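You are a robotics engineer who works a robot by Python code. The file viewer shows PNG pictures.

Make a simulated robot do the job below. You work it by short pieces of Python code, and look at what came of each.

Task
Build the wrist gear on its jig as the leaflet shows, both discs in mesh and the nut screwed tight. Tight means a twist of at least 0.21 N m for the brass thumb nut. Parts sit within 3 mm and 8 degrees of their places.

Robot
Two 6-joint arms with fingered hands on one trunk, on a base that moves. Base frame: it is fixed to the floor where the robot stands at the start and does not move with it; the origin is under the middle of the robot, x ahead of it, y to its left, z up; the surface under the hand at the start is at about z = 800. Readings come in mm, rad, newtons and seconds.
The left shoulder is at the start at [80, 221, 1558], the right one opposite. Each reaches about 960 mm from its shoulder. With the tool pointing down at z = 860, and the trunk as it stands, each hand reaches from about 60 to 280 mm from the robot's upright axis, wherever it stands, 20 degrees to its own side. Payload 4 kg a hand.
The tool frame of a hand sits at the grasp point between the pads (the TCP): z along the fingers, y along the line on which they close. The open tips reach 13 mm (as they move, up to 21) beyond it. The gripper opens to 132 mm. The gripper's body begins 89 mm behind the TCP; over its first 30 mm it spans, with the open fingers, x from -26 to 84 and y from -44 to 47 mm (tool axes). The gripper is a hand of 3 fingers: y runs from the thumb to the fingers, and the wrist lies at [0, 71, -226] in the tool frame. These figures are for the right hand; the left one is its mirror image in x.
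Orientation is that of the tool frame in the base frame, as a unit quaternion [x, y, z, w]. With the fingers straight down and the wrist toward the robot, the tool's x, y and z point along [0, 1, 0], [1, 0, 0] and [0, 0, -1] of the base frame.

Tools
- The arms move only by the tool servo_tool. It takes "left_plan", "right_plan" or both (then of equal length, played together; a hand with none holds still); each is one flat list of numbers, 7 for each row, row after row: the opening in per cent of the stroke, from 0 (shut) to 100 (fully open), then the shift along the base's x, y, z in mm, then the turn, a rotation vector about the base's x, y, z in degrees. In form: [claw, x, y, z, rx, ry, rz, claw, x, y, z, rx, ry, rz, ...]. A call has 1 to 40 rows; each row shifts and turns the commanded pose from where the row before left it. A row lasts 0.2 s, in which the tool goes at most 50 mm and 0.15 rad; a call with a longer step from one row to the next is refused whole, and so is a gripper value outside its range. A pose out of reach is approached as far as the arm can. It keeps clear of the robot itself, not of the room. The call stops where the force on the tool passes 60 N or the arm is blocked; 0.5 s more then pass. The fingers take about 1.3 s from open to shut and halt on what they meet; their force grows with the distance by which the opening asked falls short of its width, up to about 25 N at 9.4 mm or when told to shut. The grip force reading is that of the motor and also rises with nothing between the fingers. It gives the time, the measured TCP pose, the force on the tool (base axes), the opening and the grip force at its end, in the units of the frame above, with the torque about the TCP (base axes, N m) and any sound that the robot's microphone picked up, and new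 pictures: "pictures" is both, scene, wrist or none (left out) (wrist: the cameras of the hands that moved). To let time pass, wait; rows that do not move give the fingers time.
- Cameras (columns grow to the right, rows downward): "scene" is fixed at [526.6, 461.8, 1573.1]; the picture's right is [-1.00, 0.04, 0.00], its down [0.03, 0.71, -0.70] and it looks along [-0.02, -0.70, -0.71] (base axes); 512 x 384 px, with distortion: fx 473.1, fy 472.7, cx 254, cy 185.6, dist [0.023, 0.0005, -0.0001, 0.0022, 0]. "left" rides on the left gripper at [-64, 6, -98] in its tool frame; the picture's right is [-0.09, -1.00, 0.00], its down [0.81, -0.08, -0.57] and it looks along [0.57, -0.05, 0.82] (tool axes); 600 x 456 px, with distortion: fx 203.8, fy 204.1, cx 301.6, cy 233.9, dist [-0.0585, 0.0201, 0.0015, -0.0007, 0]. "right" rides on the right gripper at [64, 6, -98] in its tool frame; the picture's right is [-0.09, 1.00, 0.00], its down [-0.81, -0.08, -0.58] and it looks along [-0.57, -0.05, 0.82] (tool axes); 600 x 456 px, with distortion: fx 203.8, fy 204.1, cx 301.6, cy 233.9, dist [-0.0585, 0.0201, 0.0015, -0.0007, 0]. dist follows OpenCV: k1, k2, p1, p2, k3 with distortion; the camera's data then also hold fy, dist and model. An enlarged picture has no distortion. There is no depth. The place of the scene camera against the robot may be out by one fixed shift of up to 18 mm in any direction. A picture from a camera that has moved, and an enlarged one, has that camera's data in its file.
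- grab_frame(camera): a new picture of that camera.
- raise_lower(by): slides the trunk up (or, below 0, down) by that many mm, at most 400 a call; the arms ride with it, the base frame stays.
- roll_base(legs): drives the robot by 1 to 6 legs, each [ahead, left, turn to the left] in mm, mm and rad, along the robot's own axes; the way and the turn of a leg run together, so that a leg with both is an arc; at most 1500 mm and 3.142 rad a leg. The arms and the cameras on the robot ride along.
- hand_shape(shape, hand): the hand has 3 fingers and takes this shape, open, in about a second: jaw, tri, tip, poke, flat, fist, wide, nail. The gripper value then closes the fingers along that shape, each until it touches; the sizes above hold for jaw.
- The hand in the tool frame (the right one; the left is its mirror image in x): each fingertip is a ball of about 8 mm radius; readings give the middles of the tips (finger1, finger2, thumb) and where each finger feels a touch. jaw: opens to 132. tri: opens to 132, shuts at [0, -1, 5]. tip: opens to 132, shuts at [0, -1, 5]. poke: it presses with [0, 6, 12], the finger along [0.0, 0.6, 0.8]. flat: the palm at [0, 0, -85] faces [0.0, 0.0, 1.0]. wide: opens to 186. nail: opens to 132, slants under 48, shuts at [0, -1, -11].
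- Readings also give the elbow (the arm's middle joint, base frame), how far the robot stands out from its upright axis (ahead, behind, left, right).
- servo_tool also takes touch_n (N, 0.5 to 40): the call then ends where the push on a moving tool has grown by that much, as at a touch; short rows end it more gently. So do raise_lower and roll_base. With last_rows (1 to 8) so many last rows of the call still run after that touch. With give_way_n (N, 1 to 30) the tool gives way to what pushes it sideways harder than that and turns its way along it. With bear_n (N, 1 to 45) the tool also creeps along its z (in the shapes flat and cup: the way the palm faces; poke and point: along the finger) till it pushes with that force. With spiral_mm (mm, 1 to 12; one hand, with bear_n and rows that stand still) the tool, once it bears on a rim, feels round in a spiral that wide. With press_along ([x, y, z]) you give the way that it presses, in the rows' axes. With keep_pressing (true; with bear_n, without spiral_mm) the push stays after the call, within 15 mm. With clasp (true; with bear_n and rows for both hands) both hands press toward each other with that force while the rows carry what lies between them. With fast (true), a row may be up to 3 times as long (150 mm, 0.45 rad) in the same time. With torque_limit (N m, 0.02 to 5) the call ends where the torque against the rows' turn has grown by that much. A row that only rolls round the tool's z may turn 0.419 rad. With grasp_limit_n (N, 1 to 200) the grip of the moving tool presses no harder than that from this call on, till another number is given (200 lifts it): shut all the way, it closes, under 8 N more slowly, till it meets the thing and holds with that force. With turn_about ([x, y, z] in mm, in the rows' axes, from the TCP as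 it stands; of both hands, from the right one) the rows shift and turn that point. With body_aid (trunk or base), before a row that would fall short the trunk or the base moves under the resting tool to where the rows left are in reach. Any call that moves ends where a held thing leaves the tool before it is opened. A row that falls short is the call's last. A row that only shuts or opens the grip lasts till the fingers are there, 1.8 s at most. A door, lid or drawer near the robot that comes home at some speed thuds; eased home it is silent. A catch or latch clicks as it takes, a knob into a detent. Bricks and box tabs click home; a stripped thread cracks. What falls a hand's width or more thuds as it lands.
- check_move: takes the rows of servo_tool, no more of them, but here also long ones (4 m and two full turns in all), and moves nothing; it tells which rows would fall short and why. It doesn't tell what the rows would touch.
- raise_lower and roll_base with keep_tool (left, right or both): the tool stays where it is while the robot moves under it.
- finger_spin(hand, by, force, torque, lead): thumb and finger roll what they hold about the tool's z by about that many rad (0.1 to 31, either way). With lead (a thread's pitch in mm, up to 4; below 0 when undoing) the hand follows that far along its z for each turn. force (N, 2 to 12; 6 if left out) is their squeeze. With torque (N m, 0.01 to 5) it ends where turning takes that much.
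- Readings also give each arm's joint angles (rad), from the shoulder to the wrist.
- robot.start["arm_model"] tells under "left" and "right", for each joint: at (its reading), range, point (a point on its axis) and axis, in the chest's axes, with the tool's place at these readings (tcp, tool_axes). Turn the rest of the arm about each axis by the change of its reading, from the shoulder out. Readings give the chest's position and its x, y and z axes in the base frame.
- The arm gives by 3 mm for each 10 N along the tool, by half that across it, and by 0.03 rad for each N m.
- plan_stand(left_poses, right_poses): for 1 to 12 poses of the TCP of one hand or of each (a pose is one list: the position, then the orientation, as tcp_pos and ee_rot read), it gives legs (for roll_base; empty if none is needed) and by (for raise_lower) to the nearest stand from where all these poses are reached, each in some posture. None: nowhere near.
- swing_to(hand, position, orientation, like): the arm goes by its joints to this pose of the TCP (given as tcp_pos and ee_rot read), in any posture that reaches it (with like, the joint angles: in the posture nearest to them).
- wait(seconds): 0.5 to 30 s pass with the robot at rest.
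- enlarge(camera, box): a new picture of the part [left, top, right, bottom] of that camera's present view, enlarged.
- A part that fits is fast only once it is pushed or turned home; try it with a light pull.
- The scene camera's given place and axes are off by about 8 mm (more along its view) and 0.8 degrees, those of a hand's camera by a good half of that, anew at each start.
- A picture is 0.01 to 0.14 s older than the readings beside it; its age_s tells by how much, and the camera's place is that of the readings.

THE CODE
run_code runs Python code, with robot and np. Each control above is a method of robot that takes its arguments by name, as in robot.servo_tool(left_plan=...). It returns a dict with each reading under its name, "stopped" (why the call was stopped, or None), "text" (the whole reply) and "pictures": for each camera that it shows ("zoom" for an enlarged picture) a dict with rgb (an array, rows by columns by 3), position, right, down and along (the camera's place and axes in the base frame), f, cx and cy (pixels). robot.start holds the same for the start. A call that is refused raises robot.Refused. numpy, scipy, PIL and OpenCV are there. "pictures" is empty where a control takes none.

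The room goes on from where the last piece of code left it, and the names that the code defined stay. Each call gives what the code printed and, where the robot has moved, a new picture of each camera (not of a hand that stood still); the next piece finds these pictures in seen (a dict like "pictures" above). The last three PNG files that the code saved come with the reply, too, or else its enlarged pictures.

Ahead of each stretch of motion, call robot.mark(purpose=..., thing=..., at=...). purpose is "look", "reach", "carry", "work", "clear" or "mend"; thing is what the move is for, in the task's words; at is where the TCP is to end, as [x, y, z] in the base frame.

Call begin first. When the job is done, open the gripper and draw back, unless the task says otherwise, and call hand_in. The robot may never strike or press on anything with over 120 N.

Request:
begin()

```text
The code runs in /workdir/runs/start0.
time: 0.0
left_tcp_pos: [561.1, -87.9, 986.6]
left_ee_rot: [0.707, 0.707, 0.0, -0.001]
left_contact_force: [-0.7, 0.3, 0.6]
left_ft_torque: [0.01, 0.01, -0.02]
left_opening: 131.9
left_grasp_force: 0.0
left_shape: jaw
left_fingertips: [[-12.0, 73.7, 5.8], [11.7, 75.0, 5.0], [-0.5, -75.8, 3.4]]
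left_joint angles: [-0.51, 0.871, 0.0, 0.415, 0.337, -1.899, 0.517]
left_elbow: [352.6, 68.9, 1343.2]
right_tcp_pos: [226.2, -620.8, 941.6]
right_ee_rot: [0.707, 0.707, 0.0, 0.0]
right_contact_force: [-0.4, -1.3, 0.2]
right_ft_torque: [-0.02, -0.03, -0.03]
right_opening: 131.8
right_grasp_force: 0.1
right_shape: jaw
right_fingertips: [[12.0, 73.9, 5.0], [-12.2, 73.6, 4.8], [0.5, -74.5, 3.9]]
right_joint angles: [1.077, 0.192, 0.0, 1.405, -0.641, -1.901, -1.196]
right_elbow: [132.1, -318.1, 1198.9]
trunk travel left (down, up): [-811.0, 29.0]
robot x, y, heading: [-2.4, -0.8, -0.005]
stands out: [698.0, 290.0, 315.0, 671.0]
chest position: [3.3, -3.0, 1558.3]
chest axes: [[1.0, 0.0, -0.0024], [0.0, 1.0, 0.0018], [0.0024, -0.0018, 1.0]]
at 0 s; pictures: scene, right, left
```

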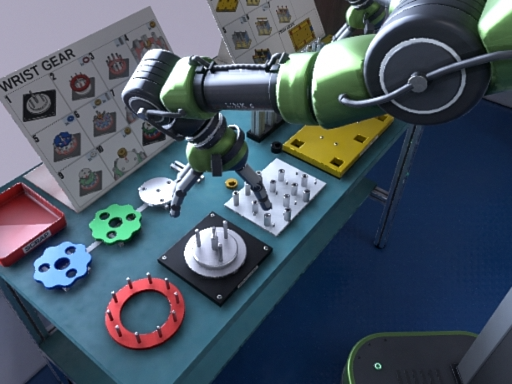

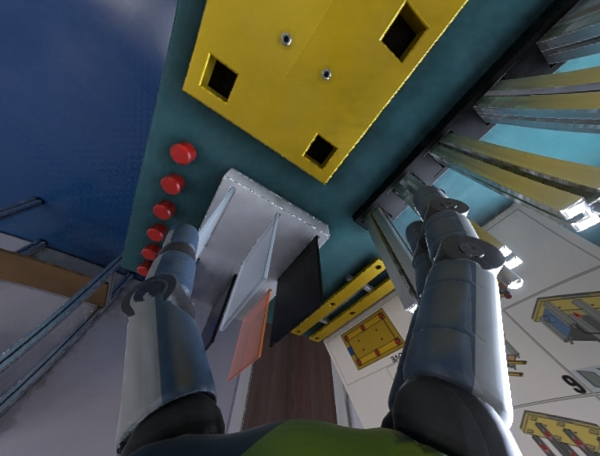

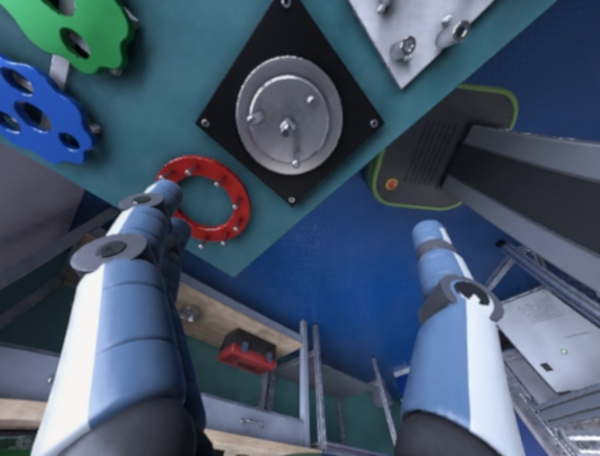

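```python
from PIL import Image
import cv2
print(robot.start.keys())
for k,v in robot.start['pictures'].items():
    print(k, {a:(b if a!='rgb' else b.shape) for a,b in v.items()})
print(robot.start['arm_model'])
def save(p,name):
    Image.fromarray(p['rgb']).save(name)
z1=robot.enlarge(camera='scene',box=[0,0,200,215]); save(z1['pictures']['zoom'],'z1.png'); print(z1['text'])
print({a:(b if a!='rgb' else b.shape) for a,b in z1['pictures']['zoom'].items()})
```

```text
dict_keys(['stopped', 'text', 'time', 'left_tcp_pos', 'left_ee_rot', 'left_contact_force', 'left_ft_torque', 'left_opening', 'left_grasp_force', 'left_shape', 'left_fingertips', 'left_joint angles', 'left_elbow', 'right_tcp_pos', 'right_ee_rot', 'right_contact_force', 'right_ft_torque', 'right_opening', 'right_grasp_force', 'right_shape', 'right_fingertips', 'right_joint angles', 'right_elbow', 'trunk travel left (down, up)', 'robot x, y, heading', 'stands out', 'chest position', 'chest axes', 'pictures', 'arm_model'])
scene {'position': array([ 526.6,  461.8, 1573.1]), 'right': array([-0.9994,  0.0355,  0.    ]), 'down': array([ 0.0253,  0.7129, -0.7008]), 'along': array([-0.0249, -0.7003, -0.7134]), 'f': 473.1, 'cx': 254.0, 'cy': 185.6, 'fy': 472.7, 'dist': array([ 0.023 ,  0.0005, -0.0001,  0.0022,  0.    ]), 'model': 'radial', 'age_s': 0.127, 'rgb': (384, 512, 3)}
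right {'position': array([ 232. , -556.8, 1039.4]), 'right': array([ 0.9956, -0.0933, -0.0014]), 'down': array([-0.0756, -0.8149,  0.5746]), 'along': array([-0.0548, -0.572 , -0.8185]), 'f': 203.8, 'cx': 301.6, 'cy': 233.9, 'fy': 204.1, 'dist': array([-0.0585,  0.0201,  0.0015, -0.0007,  0.    ]), 'model': 'radial', 'age_s': 0.112, 'rgb': (456, 600, 3)}
left {'position': array([ 567.6, -150.8, 1085.4]), 'right': array([-0.9958, -0.0919,  0.0021]), 'down': array([-0.0739,  0.814 ,  0.576 ]), 'along': array([-0.0546,  0.5735, -0.8174]), 'f': 203.8, 'cx': 301.6, 'cy': 233.9, 'fy': 204.1, 'dist': array([-0.0585,  0.0201,  0.0015, -0.0007,  0.    ]), 'model': 'radial', 'age_s': 0.125, 'rgb': (456, 600, 3)}
{'left': {'at': [-0.50894, 0.87074, 0.0, 0.41539, 0.33702, -1.89909, 0.51644], 'range': [[-1.8675, 1.8675], [-1.15192, 2.16421], [0.0, 0.0], [0.03491, 2.56563], [-2.86234, 2.86234], [-2.00713, 2.00713], [-3.00197, 3.00197]], 'point': [[76.0, 223.8, 103.5], [76.3, 223.6, -0.1], [151.6, 181.6, -72.3], [348.6, 71.6, -211.7], [431.1, 25.5, -278.6], [626.2, -83.4, -343.2], [581.4, -83.5, -397.0]], 'axis': [[-0.0024, 0.0018, 1.0], [-0.4873, -0.8732, 0.0004], [0.0, 0.0, 0.0], [-0.4873, -0.8732, 0.0004], [-0.8388, 0.4682, 0.2779], [-0.3796, -0.8688, 0.3181], [0.64, 0.0017, 0.7684]], 'slides': [False, False, False, False, False, False, False], 'tcp': [556.3, -83.9, -569.1], 'tool_axes': [[0.0002, 1.0, -0.0023], [1.0, -0.0001, 0.0036], [0.0036, -0.0023, -1.0]]}, 'right': {'at': [1.07757, 0.19251, 0.0, 1.40516, -0.64071, -1.90049, -1.19625], 'range': [[-1.8675, 1.8675], [-1.15192, 2.16421], [0.0, 0.0], [0.03491, 2.56563], [-2.86234, 2.86234], [-2.00713, 2.00713], [-3.00197, 3.00197]], 'point': [[76.0, -217.8, 104.3], [76.3, -218.0, 0.7], [86.7, -237.2, -109.6], [128.7, -314.7, -359.8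], [181.1, -412.0, -394.5], [291.1, -616.7, -387.6], [246.3, -616.9, -441.4]], 'axis': [[0.0024, -0.0018, -1.0], [-0.8808, -0.4734, -0.0013], [0.0, 0.0, 0.0], [-0.8808, -0.4734, -0.0013], [0.4732, -0.8805, 0.0296], [-0.7152, -0.3643, 0.5964], [-0.6398, -0.002, -0.7685]], 'slides': [False, False, False, False, False, False, False], 'tcp': [221.3, -617.3, -613.5], 'tool_axes': [[0.0, 1.0, -0.0027], [1.0, 0.0, 0.0038], [0.0038, -0.0027, -1.0]]}}
1.79 times; it has an f, cx and cy of its own
{'position': array([ 526.6,  461.8, 1573.1]), 'right': array([-0.9994,  0.0355,  0.    ]), 'down': array([ 0.0253,  0.7129, -0.7008]), 'along': array([-0.0249, -0.7003, -0.7134]), 'f': 846.8, 'cx': 477.5, 'cy': 331.2, 'age_s': 0.127, 'rgb': (384, 512, 3)}
at 0 s; pictures: z1.png
```

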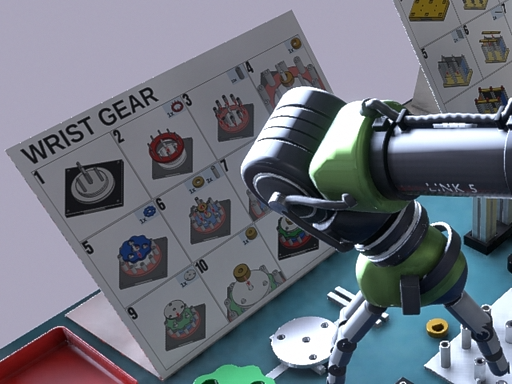

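```python
def zoom(cam,box,name=None,up=2):
    z=robot.enlarge(camera=cam,box=box)
    p=z['pictures']['zoom']
    im=Image.fromarray(p['rgb'])
    if up!=1: im=im.resize((im.width*up,im.height*up),Image.LANCZOS)
    if name: im.save(name)
    return p
zoom('scene',[5,60,85,125],'a.png')
zoom('scene',[65,25,165,100],'b.png')
zoom('scene',[35,105,125,172],'c.png')
```

```text
at 0 s; pictures: a.png, b.png, c.png
```

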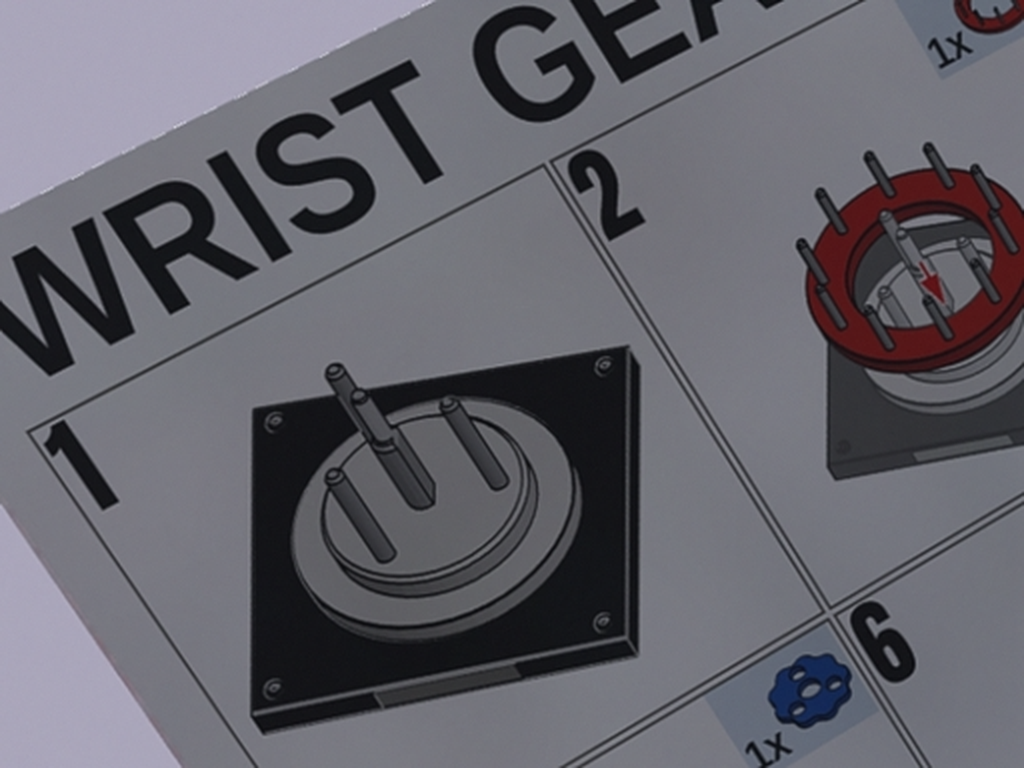

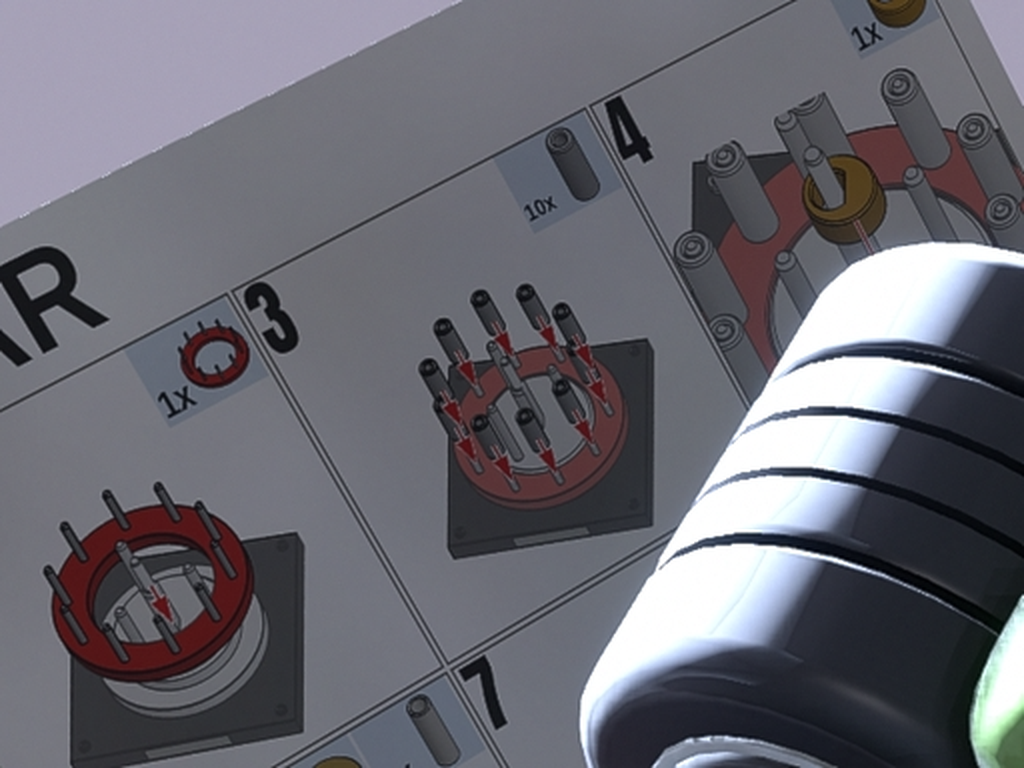

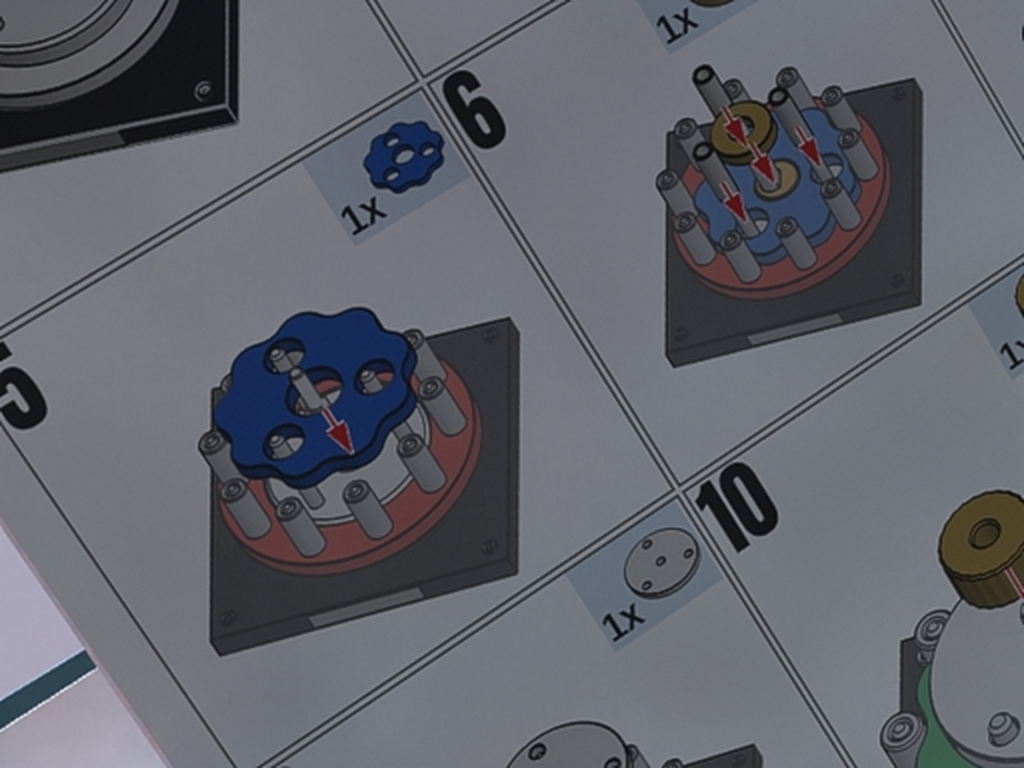

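```python
zoom('scene',[65,130,165,205],'a.png')
zoom('scene',[85,90,155,142],'b.png')
zoom('scene',[130,130,290,250],'c.png')
```

```text
at 0 s; pictures: a.png, b.png, c.png
```

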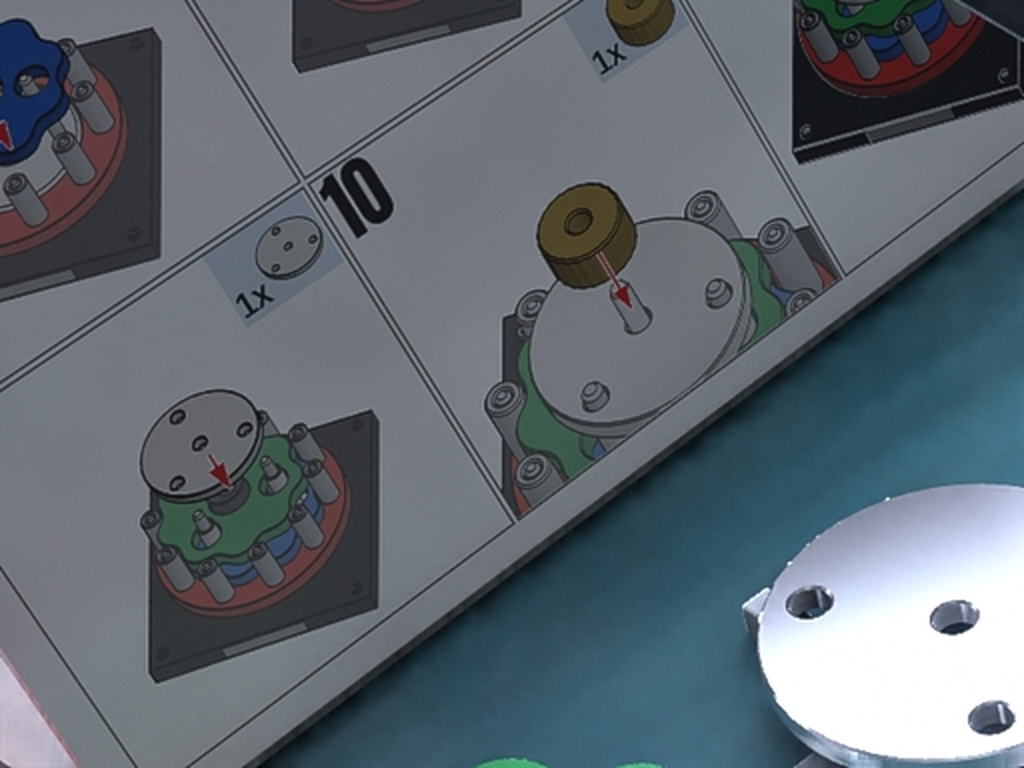

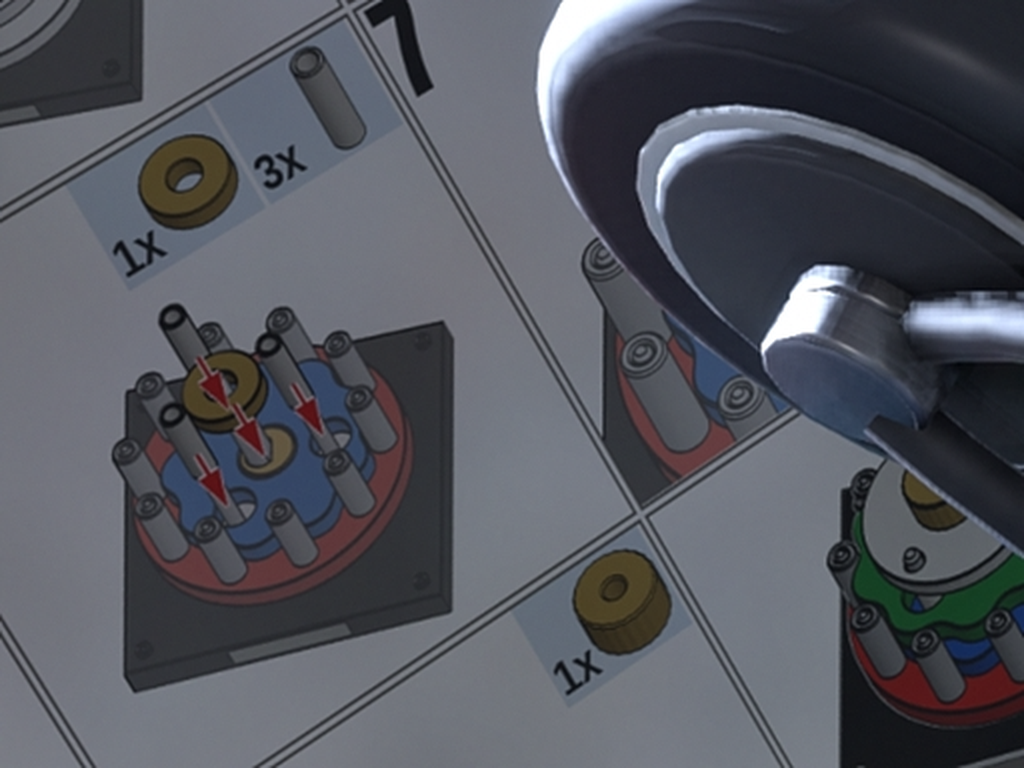

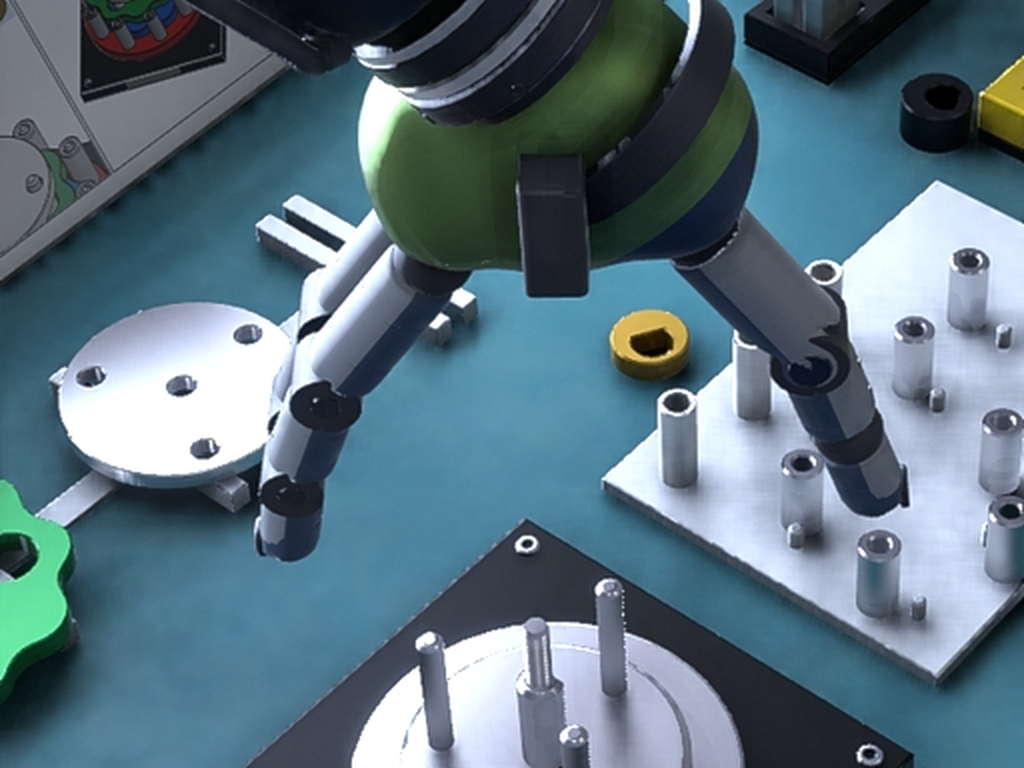

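```python
zoom('scene',[150,205,285,306],'a.png')
zoom('scene',[20,185,160,290],'b.png')
zoom('scene',[215,150,335,240],'c.png')
```

```text
at 0 s; pictures: a.png, b.png, c.png
```

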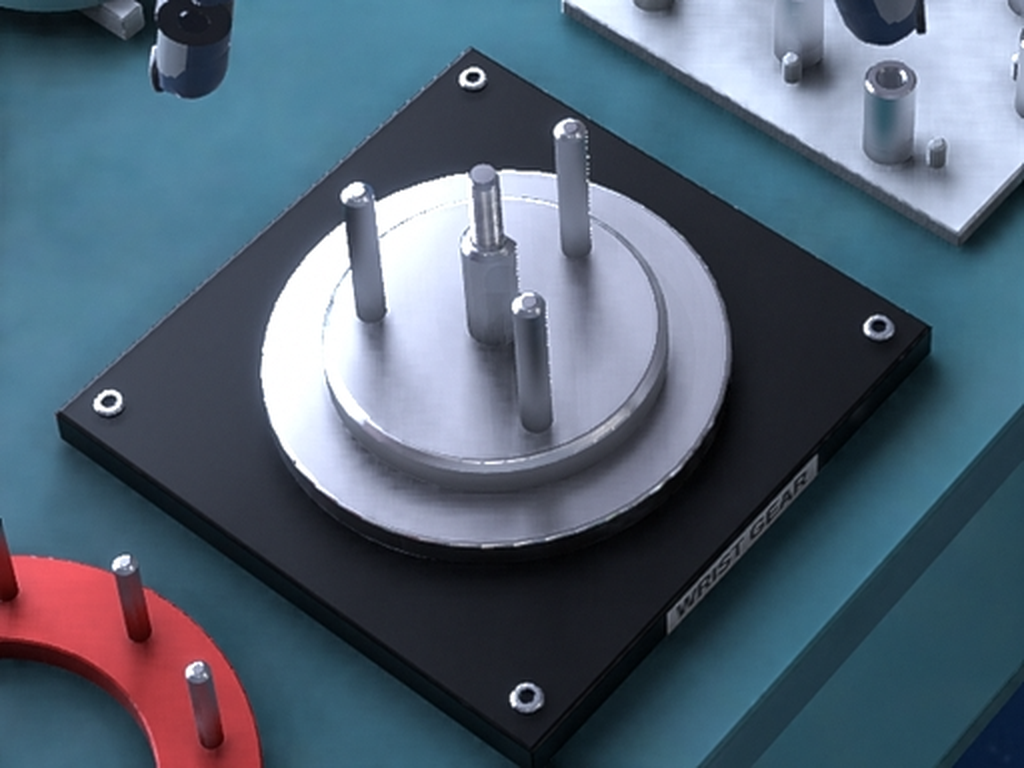

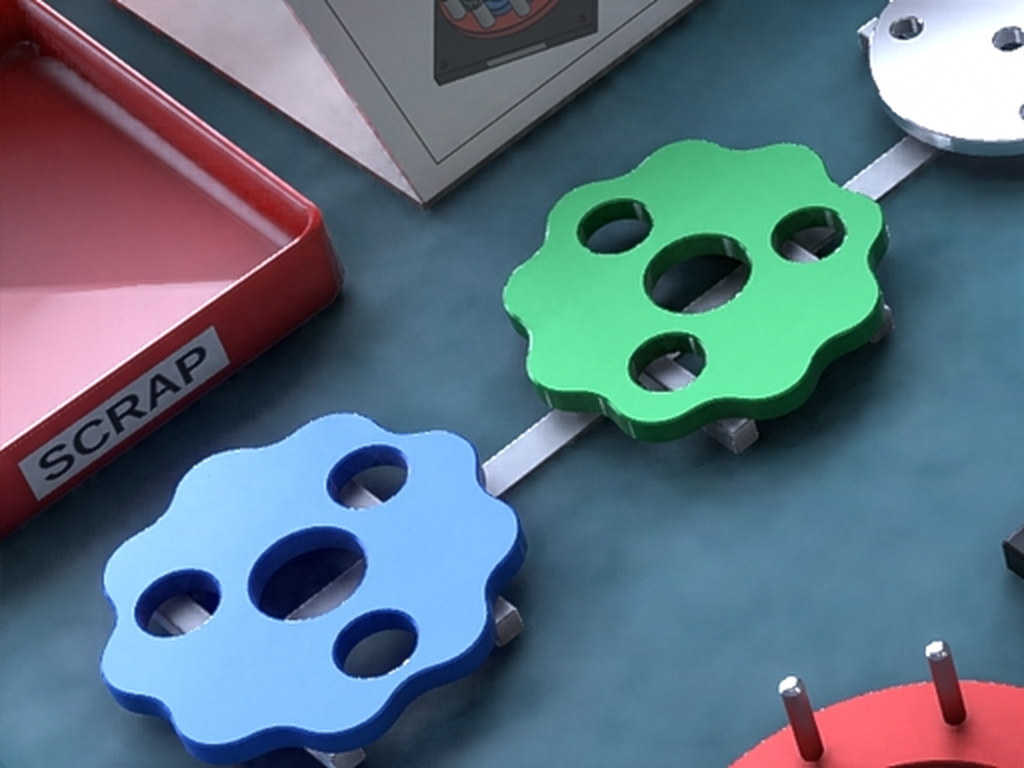

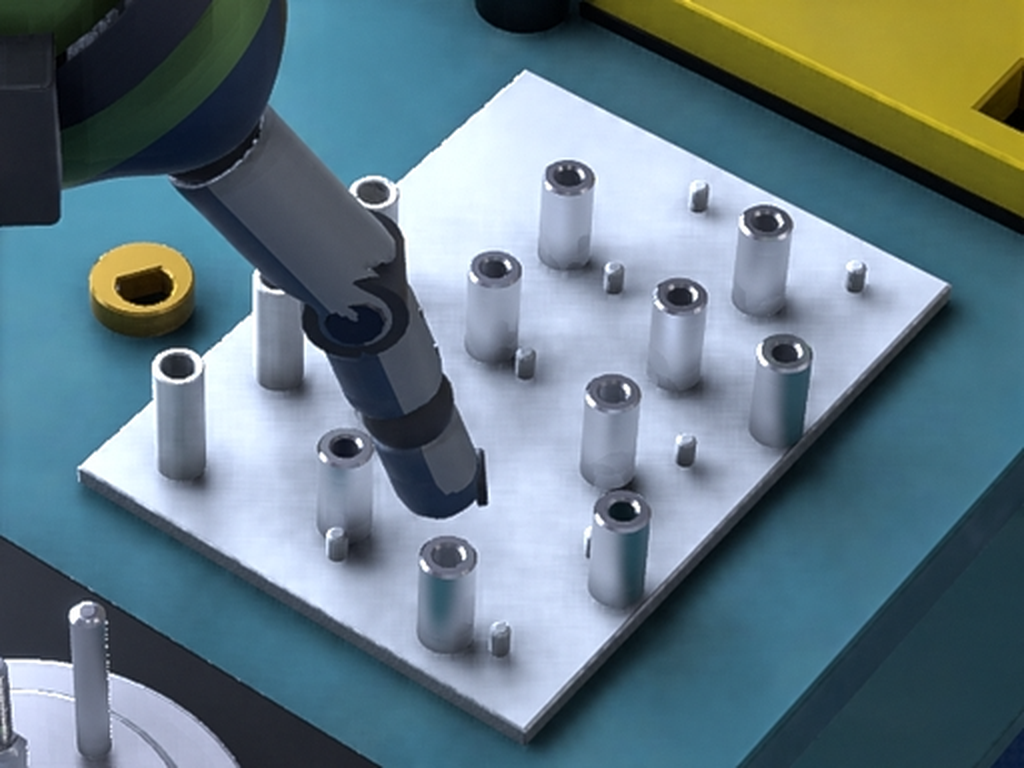

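```python
zoom('scene',[95,265,215,355],'a.png')
zoom('scene',[200,0,420,165],'b.png')
zoom('left',[180,0,420,210],'c.png')
```

```text
at 0 s; pictures: a.png, b.png, c.png
```

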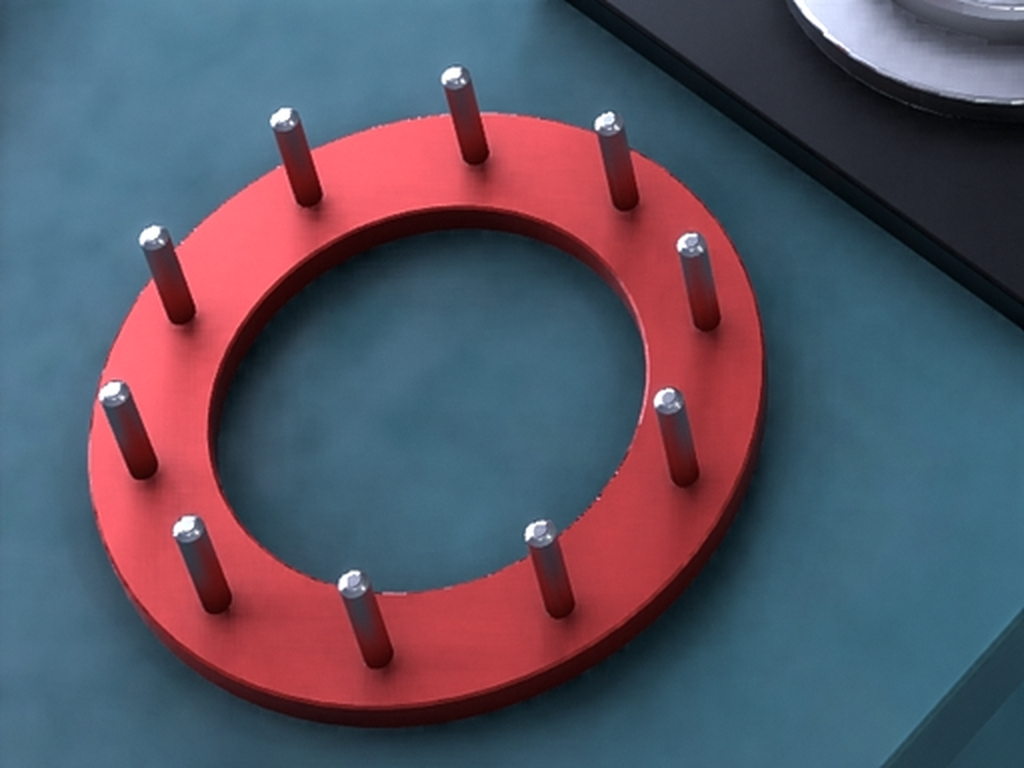

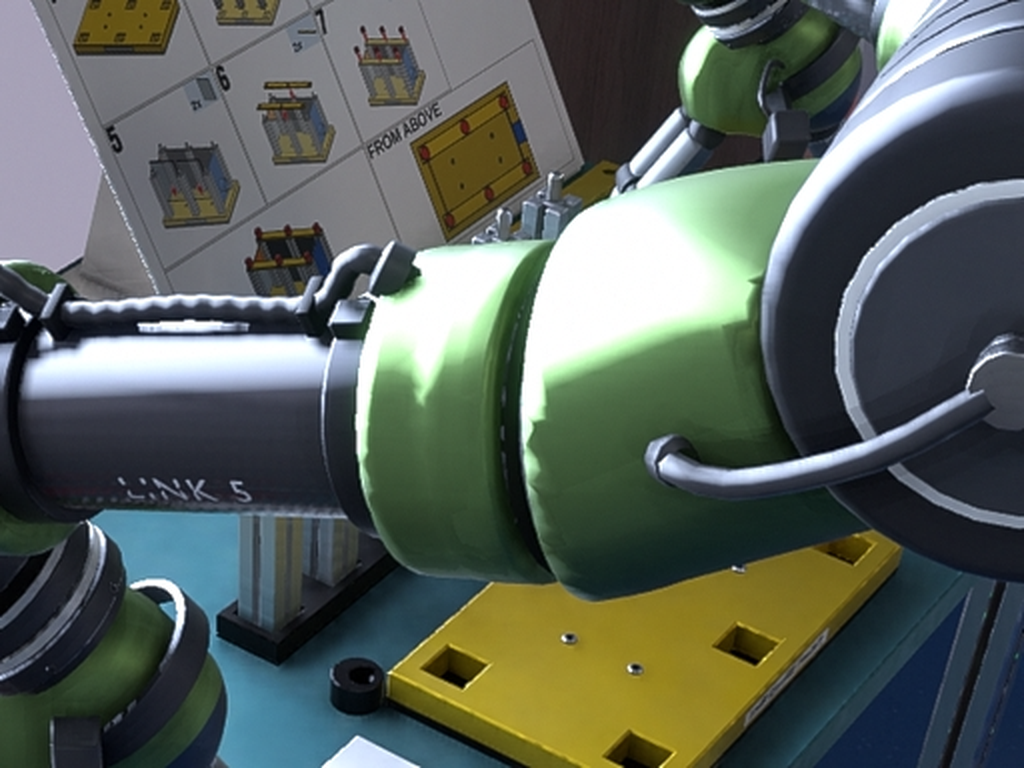

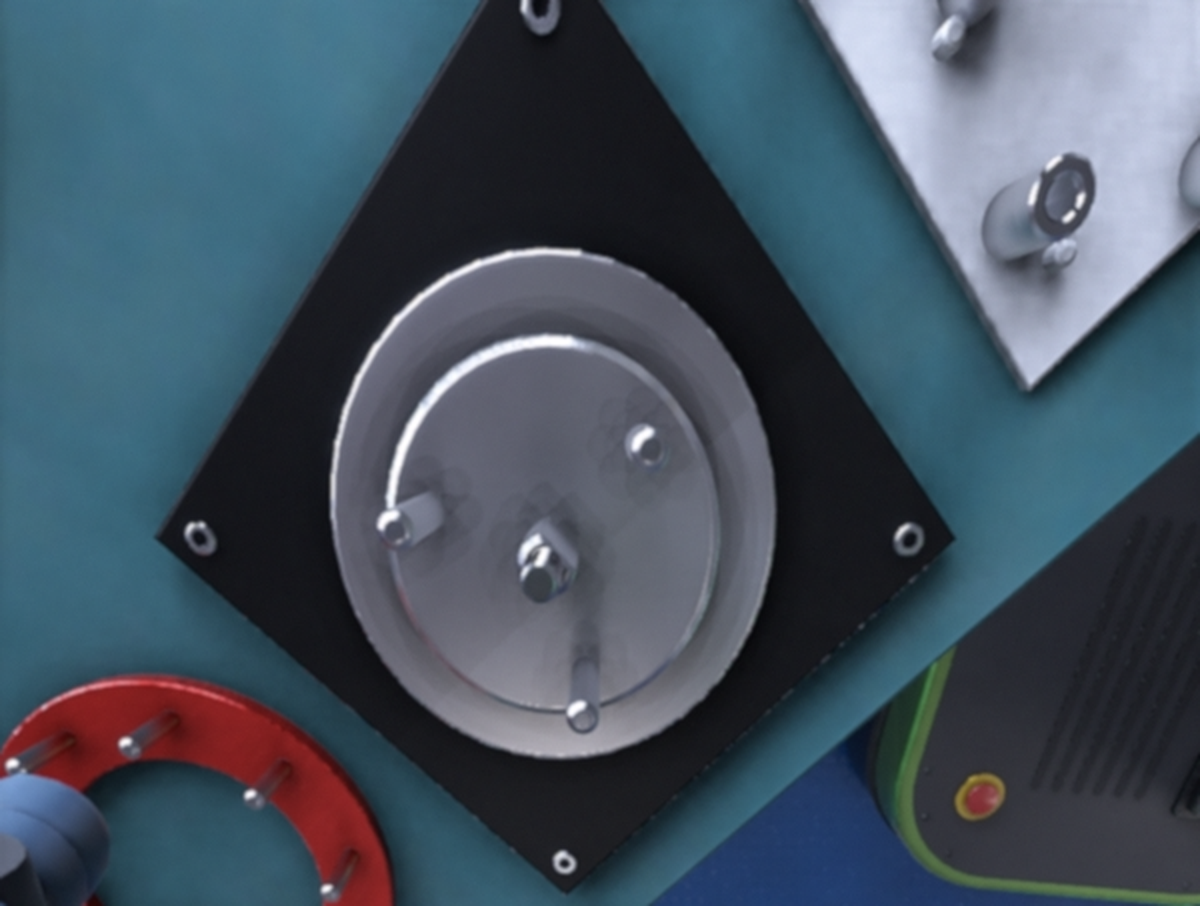

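```python
from scipy.spatial.transform import Rotation as Rot
from scipy.optimize import least_squares
np.set_printoptions(precision=2,suppress=True,linewidth=160)
def camR(p): return np.array([p['right'],p['down'],p['along']],float).T
def ray(p,uv):
    uv=np.array(uv,float).reshape(-1,2)
    K=np.array([[p['f'],0,p['cx']],[0,p.get('fy',p['f']),p['cy']],[0,0,1]])
    d=p.get('dist',None)
    if d is not None:
        n=cv2.undistortPointsIter(uv.reshape(-1,1,2),K,np.array(d),None,None,(cv2.TERM_CRITERIA_COUNT,50,0)).reshape(-1,2)
    else: n=(uv-[p['cx'],p['cy']])/p['f']
    r=np.c_[n,np.ones(len(n))]@camR(p).T
    return r/np.linalg.norm(r,axis=1)[:,None]
def onz(p,uv,z):
    r=ray(p,uv); o=np.array(p['position'])
    return o+r*((z-o[2])/r[:,2])[:,None]
def proj(p,X):
    X=np.array(X,float).reshape(-1,3)
    c=(X-p['position'])@camR(p)
    n=c[:,:2]/c[:,2:3]
    d=p.get('dist',None)
    if d is not None:
        x,y=n.T; r2=x*x+y*y; k=1+d[0]*r2+d[1]*r2**2+d[4]*r2**3
        n=np.c_[x*k+2*d[2]*x*y+d[3]*(r2+2*x*x), y*k+d[2]*(r2+2*y*y)+2*d[3]*x*y]
    return n*[p['f'],p.get('fy',p['f'])]+[p['cx'],p['cy']]
def tri(obs):
    A=np.zeros((3,3));b=np.zeros(3)
    for p,uv in obs:
        r=ray(p,uv)[0];M=np.eye(3)-np.outer(r,r);A+=M;b+=M@p['position']
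    X=np.linalg.solve(A,b)
    return X,[np.linalg.norm(np.cross(X-p['position'],ray(p,uv)[0])) for p,uv in obs]
def U(uv,up=2): return (np.array(uv,float)+0.5)/up-0.5
S0j=zoom('scene',[150,205,285,306]); L0j=zoom('left',[180,0,420,210])
pairs={'s_top':((472,78),(540,12)),'s_left':((108,402),(200,538)),'s_right':((878,326),(908,539)),'s_bot':((526,697),(564,861)),
'pinA':((357,190),(392,529)),'pinB':((570,127),(648,449)),'pinC':((528,301),(581,716)),'shaft':((483,175),(539,583)),'roller':((889,77),(1063,193)),'corner':((958,232),(1028,388))}
P={}
for k,(a,b) in pairs.items():
    X,e=tri([(S0j,U(a)),(L0j,U(b))]);P[k]=X;print(k,X,np.round(e,2))
S=robot.start['pictures']['scene']
for k,uv in dict(ring=(145,313),blue=(62,264),green=(115,223),cover=(158,191),ycam=(232,183),bcam=(276,147),edge1=(175,384),edge2=(420,125),plate1=(277,158),plate2=(326,183),plate3=(224,205),plate4=(276,236),leaf1=(78,213),leaf2=(170,150)).items():
    print(k,onz(S,uv,805))
```

```text
s_top [ 592.64 -230.06  778.19] [2.24 2.24]
s_left [ 688.18 -108.65  791.3 ] [0.78 0.78]
s_right [ 476.81 -127.26  793.28] [5.3 5.3]
s_bot [572.37 -12.27 795.84] [2.35 2.35]
pinA [ 616.2  -124.34  857.23] [0.35 0.35]
pinB [ 559.55 -145.38  855.56] [2.71 2.71]
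pinC [569.84 -85.31 859.96] [2.2 2.2]
shaft [ 581.53 -117.78  869.87] [1.85 1.85]
roller [ 469.53 -200.84  813.14] [6.64 6.64]
corner [ 451.82 -166.44  785.19] [6.11 6.11]
ring [[707.16  21.79 805.  ]]
blue [[882.47 -90.87 805.  ]]
green [[ 797.04 -191.96  805.  ]]
cover [[ 716.4  -282.82  805.  ]]
ycam [[ 549.82 -302.32  805.  ]]
bcam [[ 440.68 -424.1   805.  ]]
edge1 [[642.88 150.31 805.  ]]
edge2 [[  62.73 -496.94  805.  ]]
plate1 [[ 441.01 -383.61  805.  ]]
plate2 [[ 335.1  -294.68  805.  ]]
plate3 [[ 567.52 -235.02  805.  ]]
plate4 [[ 459.72 -145.09  805.  ]]
leaf1 [[ 881.19 -223.03  805.  ]]
leaf2 [[ 701.82 -422.17  805.  ]]
at 0 s; pictures: 015_zoom.png, 016_zoom.png
```

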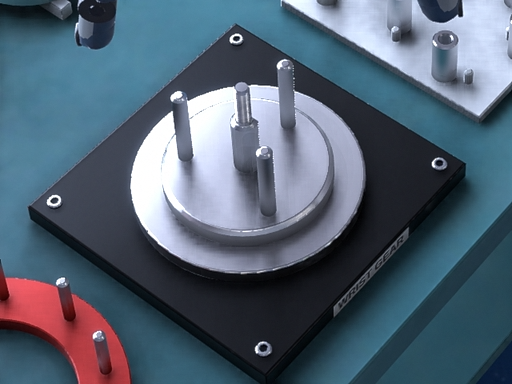

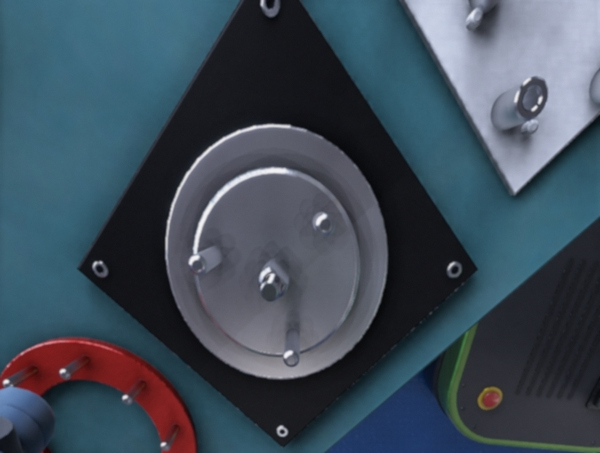

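```python
AM=robot.start['arm_model']
def fk(side,q,chest=None,full=False):
    m=AM[side]; T=np.eye(4); pts=[]
    for i in range(7):
        a=np.array(m['axis'][i]); p=np.array(m['point'][i])
        pts.append(T[:3,:3]@p+T[:3,3])
        if np.linalg.norm(a)<0.5: continue
        R=Rot.from_rotvec(a/np.linalg.norm(a)*(q[i]-m['at'][i])).as_matrix()
        M=np.eye(4);M[:3,:3]=R;M[:3,3]=p-R@p
        T=T@M
    Rt=T[:3,:3]@np.array(m['tool_axes']).T; pt=T[:3,:3]@np.array(m['tcp'])+T[:3,3]
    return (pt,Rt,np.array(pts)) if full else (pt,Rt)
def Rdown(yaw):  # yaw: heading of tool y in deg
    c,s=np.cos(np.radians(yaw)),np.sin(np.radians(yaw))
    return np.array([[-s,c,0],[c,s,0],[0,0,-1.]]).T
idx=[0,1,3,4,5,6]
def ik(side,p,R,q0,bound=True):
    rg=np.array(AM[side]['range'])[idx]
    def f(x):
        q=np.zeros(7);q[idx]=x
        pt,Rt=fk(side,q)
        return np.r_[(pt-p)/200,Rot.from_matrix(Rt@R.T).as_rotvec()]
    x0=np.clip(np.array(q0)[idx],rg[:,0]+1e-3,rg[:,1]-1e-3)
    r=least_squares(f,x0,bounds=(rg[:,0],rg[:,1]),max_nfev=40)
    q=np.zeros(7);q[idx]=r.x
    return q,np.linalg.norm(r.fun)
# analytic-ish scan in chest frame
import time
t=time.time()
for (x,y) in [(450,220),(550,220),(650,220),(550,0),(550,400)]:
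  for dz in (-700,-550,-400):
    out=[]
    for sgn in (1,-1):
        q=np.array(AM['left']['at'])
        for yaw in range(0,271,30):
            q,e=ik('left',np.array([x,y,dz]),Rdown(sgn*yaw),q)
            out.append((sgn*yaw,e<3e-3,q.copy()))
    print(x,y,dz,sorted(set(a for a,b,c in out if b)))
print(time.time()-t)
```

```text
450 220 -700 [-270, -150, -120, -90, -60, -30, 30, 60, 90, 120, 150, 270]
450 220 -550 []
450 220 -400 []
550 220 -700 [-270, -150, -120, -90, -60, -30]
550 220 -550 []
550 220 -400 []
650 220 -700 [-240, -120, 120, 240]
650 220 -550 [-270, -150, -120, -90, -60, -30, 0]
650 220 -400 []
550 0 -700 []
550 0 -550 [60, 90, 120, 240, 270]
550 0 -400 []
550 400 -700 []
550 400 -550 []
550 400 -400 []
14.843380212783813
at 0 s; pictures: none, as the robot has not moved
```

```python
def rv(a,t): a=np.array(a,float); return Rot.from_rotvec(a/np.linalg.norm(a)*t).as_matrix()
def wrap(a): return (a+np.pi)%(2*np.pi)-np.pi
def sub1(w,u,v):
    u=u-w*(w@u);v=v-w*(w@v); return np.arctan2(w@np.cross(u,v),u@v)
def ika(side,p,R):
    m=AM[side];A=[np.array(a,float)/max(np.linalg.norm(a),1e-9) for a in m['axis']];Pn=np.array(m['point']);at=np.array(m['at']);rg=np.array(m['range'])
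    R0=Rot.from_matrix(np.array(m['tool_axes']).T).as_matrix();wt=R0.T@(Pn[5]-np.array(m['tcp']))
    W=p+R@wt;S_=Pn[1];E=Pn[3];W0=Pn[5]
    d0=sub1(A[0],W0-S_,W-S_); 
    Wl=S_+rv(A[0],-d0)@(W-S_)
    l1=np.linalg.norm(E-S_);l2=np.linalg.norm(W0-E);D=np.linalg.norm(Wl-S_)
    c=(D*D-l1*l1-l2*l2)/(2*l1*l2)
    if abs(c)>1: return []
    b0=sub1(A[3],E-S_,W0-E)
    d3=np.arccos(c)-b0
    W1=E+rv(A[3],d3)@(W0-E)
    d1=sub1(A[1],W1-S_,Wl-S_)
    R3=rv(A[0],d0)@rv(A[1],d1)@rv(A[3],d3)
    Rw=R3.T@R@R0.T
    t=Rw@A[6]; ang=np.arccos(np.clip(t@A[4]*np.sign(1),-1,1))
    a0=sub1(A[5],A[4],A[6])
    sols=[]
    for s in (1,-1):
        d5=s*ang-a0
        d4=sub1(A[4],rv(A[5],d5)@A[6],t)
        Rr=(rv(A[4],d4)@rv(A[5],d5)).T@Rw
        d6=sub1(A[6],A[5],Rr@A[5])
        q=wrap(at+np.array([d0,d1,0,d3,d4,d5,d6]))
        mg=np.min(np.minimum(q-rg[:,0],rg[:,1]-q)[idx])
        sols.append((q,mg))
    return sols
m=AM['left'];print(ika('left',np.array(m['tcp']),Rot.from_matrix(np.array(m['tool_axes']).T).as_matrix()))
m=AM['right'];print(ika('right',np.array(m['tcp']),Rot.from_matrix(np.array(m['tool_axes']).T).as_matrix()))
for r_ in (300,400,500,600,700):
  for dz in (-750,-650,-550,-450,-350):
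    s=''
    for yaw in range(-180,181,15):
        so=ika('left',np.array([76+r_,222,dz]),Rdown(yaw))
        so=[x for x in so if x[0][5]<0]
        s+=('.' if not so else ('#' if so[0][1]>0.05 and abs(so[0][0][5])>0.25 else ('s' if so[0][1]>0.05 else 'x')))
    print(r_,dz,s)
```

```text
[(array([-0.51,  0.87,  0.  ,  0.42, -2.8 ,  1.9 , -2.63]), np.float64(0.05772765400026225)), (array([-0.51,  0.87,  0.  ,  0.42,  0.34, -1.9 ,  0.52]), np.float64(0.10803995808627054))]
[(array([1.08, 0.19, 0.  , 1.41, 2.5 , 1.9 , 1.95]), np.float64(0.10667311020179149)), (array([ 1.08,  0.19,  0.  ,  1.41, -0.64, -1.9 , -1.2 ]), np.float64(0.10663998139337494))]
300 -750 x#######################x
300 -650 x#######xxxxxxxxx#######x
300 -550 x######xxxxxxxxxxx######x
300 -450 x####xxxxxxxxxxxxxxx####x
300 -350 xxxxxxxxxxxxxxxxxxxxxxxxx
400 -750 x#######################x
400 -650 x########xxxxxxx########x
400 -550 x######xxxxxxxxxxx######x
400 -450 x#####xxxxxxxxxxxxx#####x
400 -350 x###xxxxxxxxxxxxxxxxx###x
500 -750 x#####.............#####x
500 -650 x#######################x
500 -550 x#######xxxxxxxxx#######x
500 -450 x#####xxxxxxxxxxxxx#####x
500 -350 x####xxxxxxxxxxxxxxx####x
600 -750 .........................
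600 -650 x####...............####x
600 -550 x########.......########x
600 -450 x######xxxxxxxxxxx######x
600 -350 x#####xxxxxxxxxxxxx#####x
700 -750 .........................
700 -650 .........................
700 -550 x##...................##x
700 -450 x#####.............#####x
700 -350 x######...........######x
at 0 s; pictures: none, as the robot has not moved
```

```python
Rr=robot.start['pictures']['right']
th=np.radians(-41.9); eu=np.array([np.cos(th),np.sin(th),0]); ev=np.array([-np.sin(th),np.cos(th),0])
def uv_(X): X=np.array(X).reshape(-1,3); return np.c_[X@eu,X@ev,X[:,2]]
for k,uv in dict(rack1=(232,168),rack2=(330,228),rack3=(200,228),red1=(182,154),red5=(150,252),ycorner=(327,183),ycorner2=(182,88),edge=(150,140),edge2=(122,265),blk_base=(318,237),blk_base2=(272,310),p1=(234,188),p2=(277,214),post=(385,225),postb=(365,218)).items():
    X=onz(Rr,uv,803);print(k,X,uv_(X))
zoom('right',[120,140,400,400],'a.png')
zoom('scene',[300,230,512,384],'b.png')
zoom('left',[340,60,600,260],'c.png')
Ls=robot.start['pictures']['left']
print(onz(S,[(349,350),(372,333),(470,333),(342,380)],250))
print(onz(Ls,[(372,200),(385,208),(366,170),(515,92),(460,85),(460,208)],250))
```

```text
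rack1 [[ 144.06 -620.93  803.  ]] [[ 521.9  -365.96  803.  ]]
rack2 [[ 256.44 -715.68  803.  ]] [[ 668.82 -361.43  803.  ]]
rack3 [[  74.77 -698.58  803.  ]] [[ 522.19 -470.03  803.  ]]
red1 [[  91.47 -599.13  803.  ]] [[ 468.2  -384.85  803.  ]]
red5 [[ -21.72 -734.11  803.  ]] [[ 474.09 -560.91  803.  ]]
ycorner [[ 253.85 -649.92  803.  ]] [[ 622.98 -314.22  803.  ]]
ycorner2 [[ 117.11 -539.38  803.  ]] [[ 447.38 -323.26  803.  ]]
edge [[  61.98 -580.75  803.  ]] [[ 433.98 -390.87  803.  ]]
edge2 [[ -84.5  -756.47  803.  ]] [[ 442.3  -619.49  803.  ]]
blk_base [[ 239.07 -729.57  803.  ]] [[ 665.17 -383.37  803.  ]]
blk_base2 [[ 142.24 -895.91  803.  ]] [[ 704.19 -571.84  803.  ]]
p1 [[ 139.59 -645.42  803.  ]] [[ 534.93 -387.17  803.  ]]
p2 [[ 186.65 -686.86  803.  ]] [[ 597.64 -386.59  803.  ]]
post [[ 332.86 -717.6   803.  ]] [[ 726.99 -311.83  803.  ]]
postb [[ 303.95 -703.77  803.  ]] [[ 696.23 -320.84  803.  ]]
[[ 228.26 -155.95  250.  ]
 [ 150.23 -206.51  250.  ]
 [-140.2  -198.15  250.  ]
 [ 263.31  -70.2   250.  ]]
[[ 211.33  219.44  250.  ]
 [ 138.59  253.24  250.  ]
 [ 275.13   88.04  250.  ]
 [-171.48 -233.25  250.  ]
 [  29.58 -233.83  250.  ]
 [-223.44  216.63  250.  ]]
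at 0 s; pictures: a.png, b.png, c.png
```

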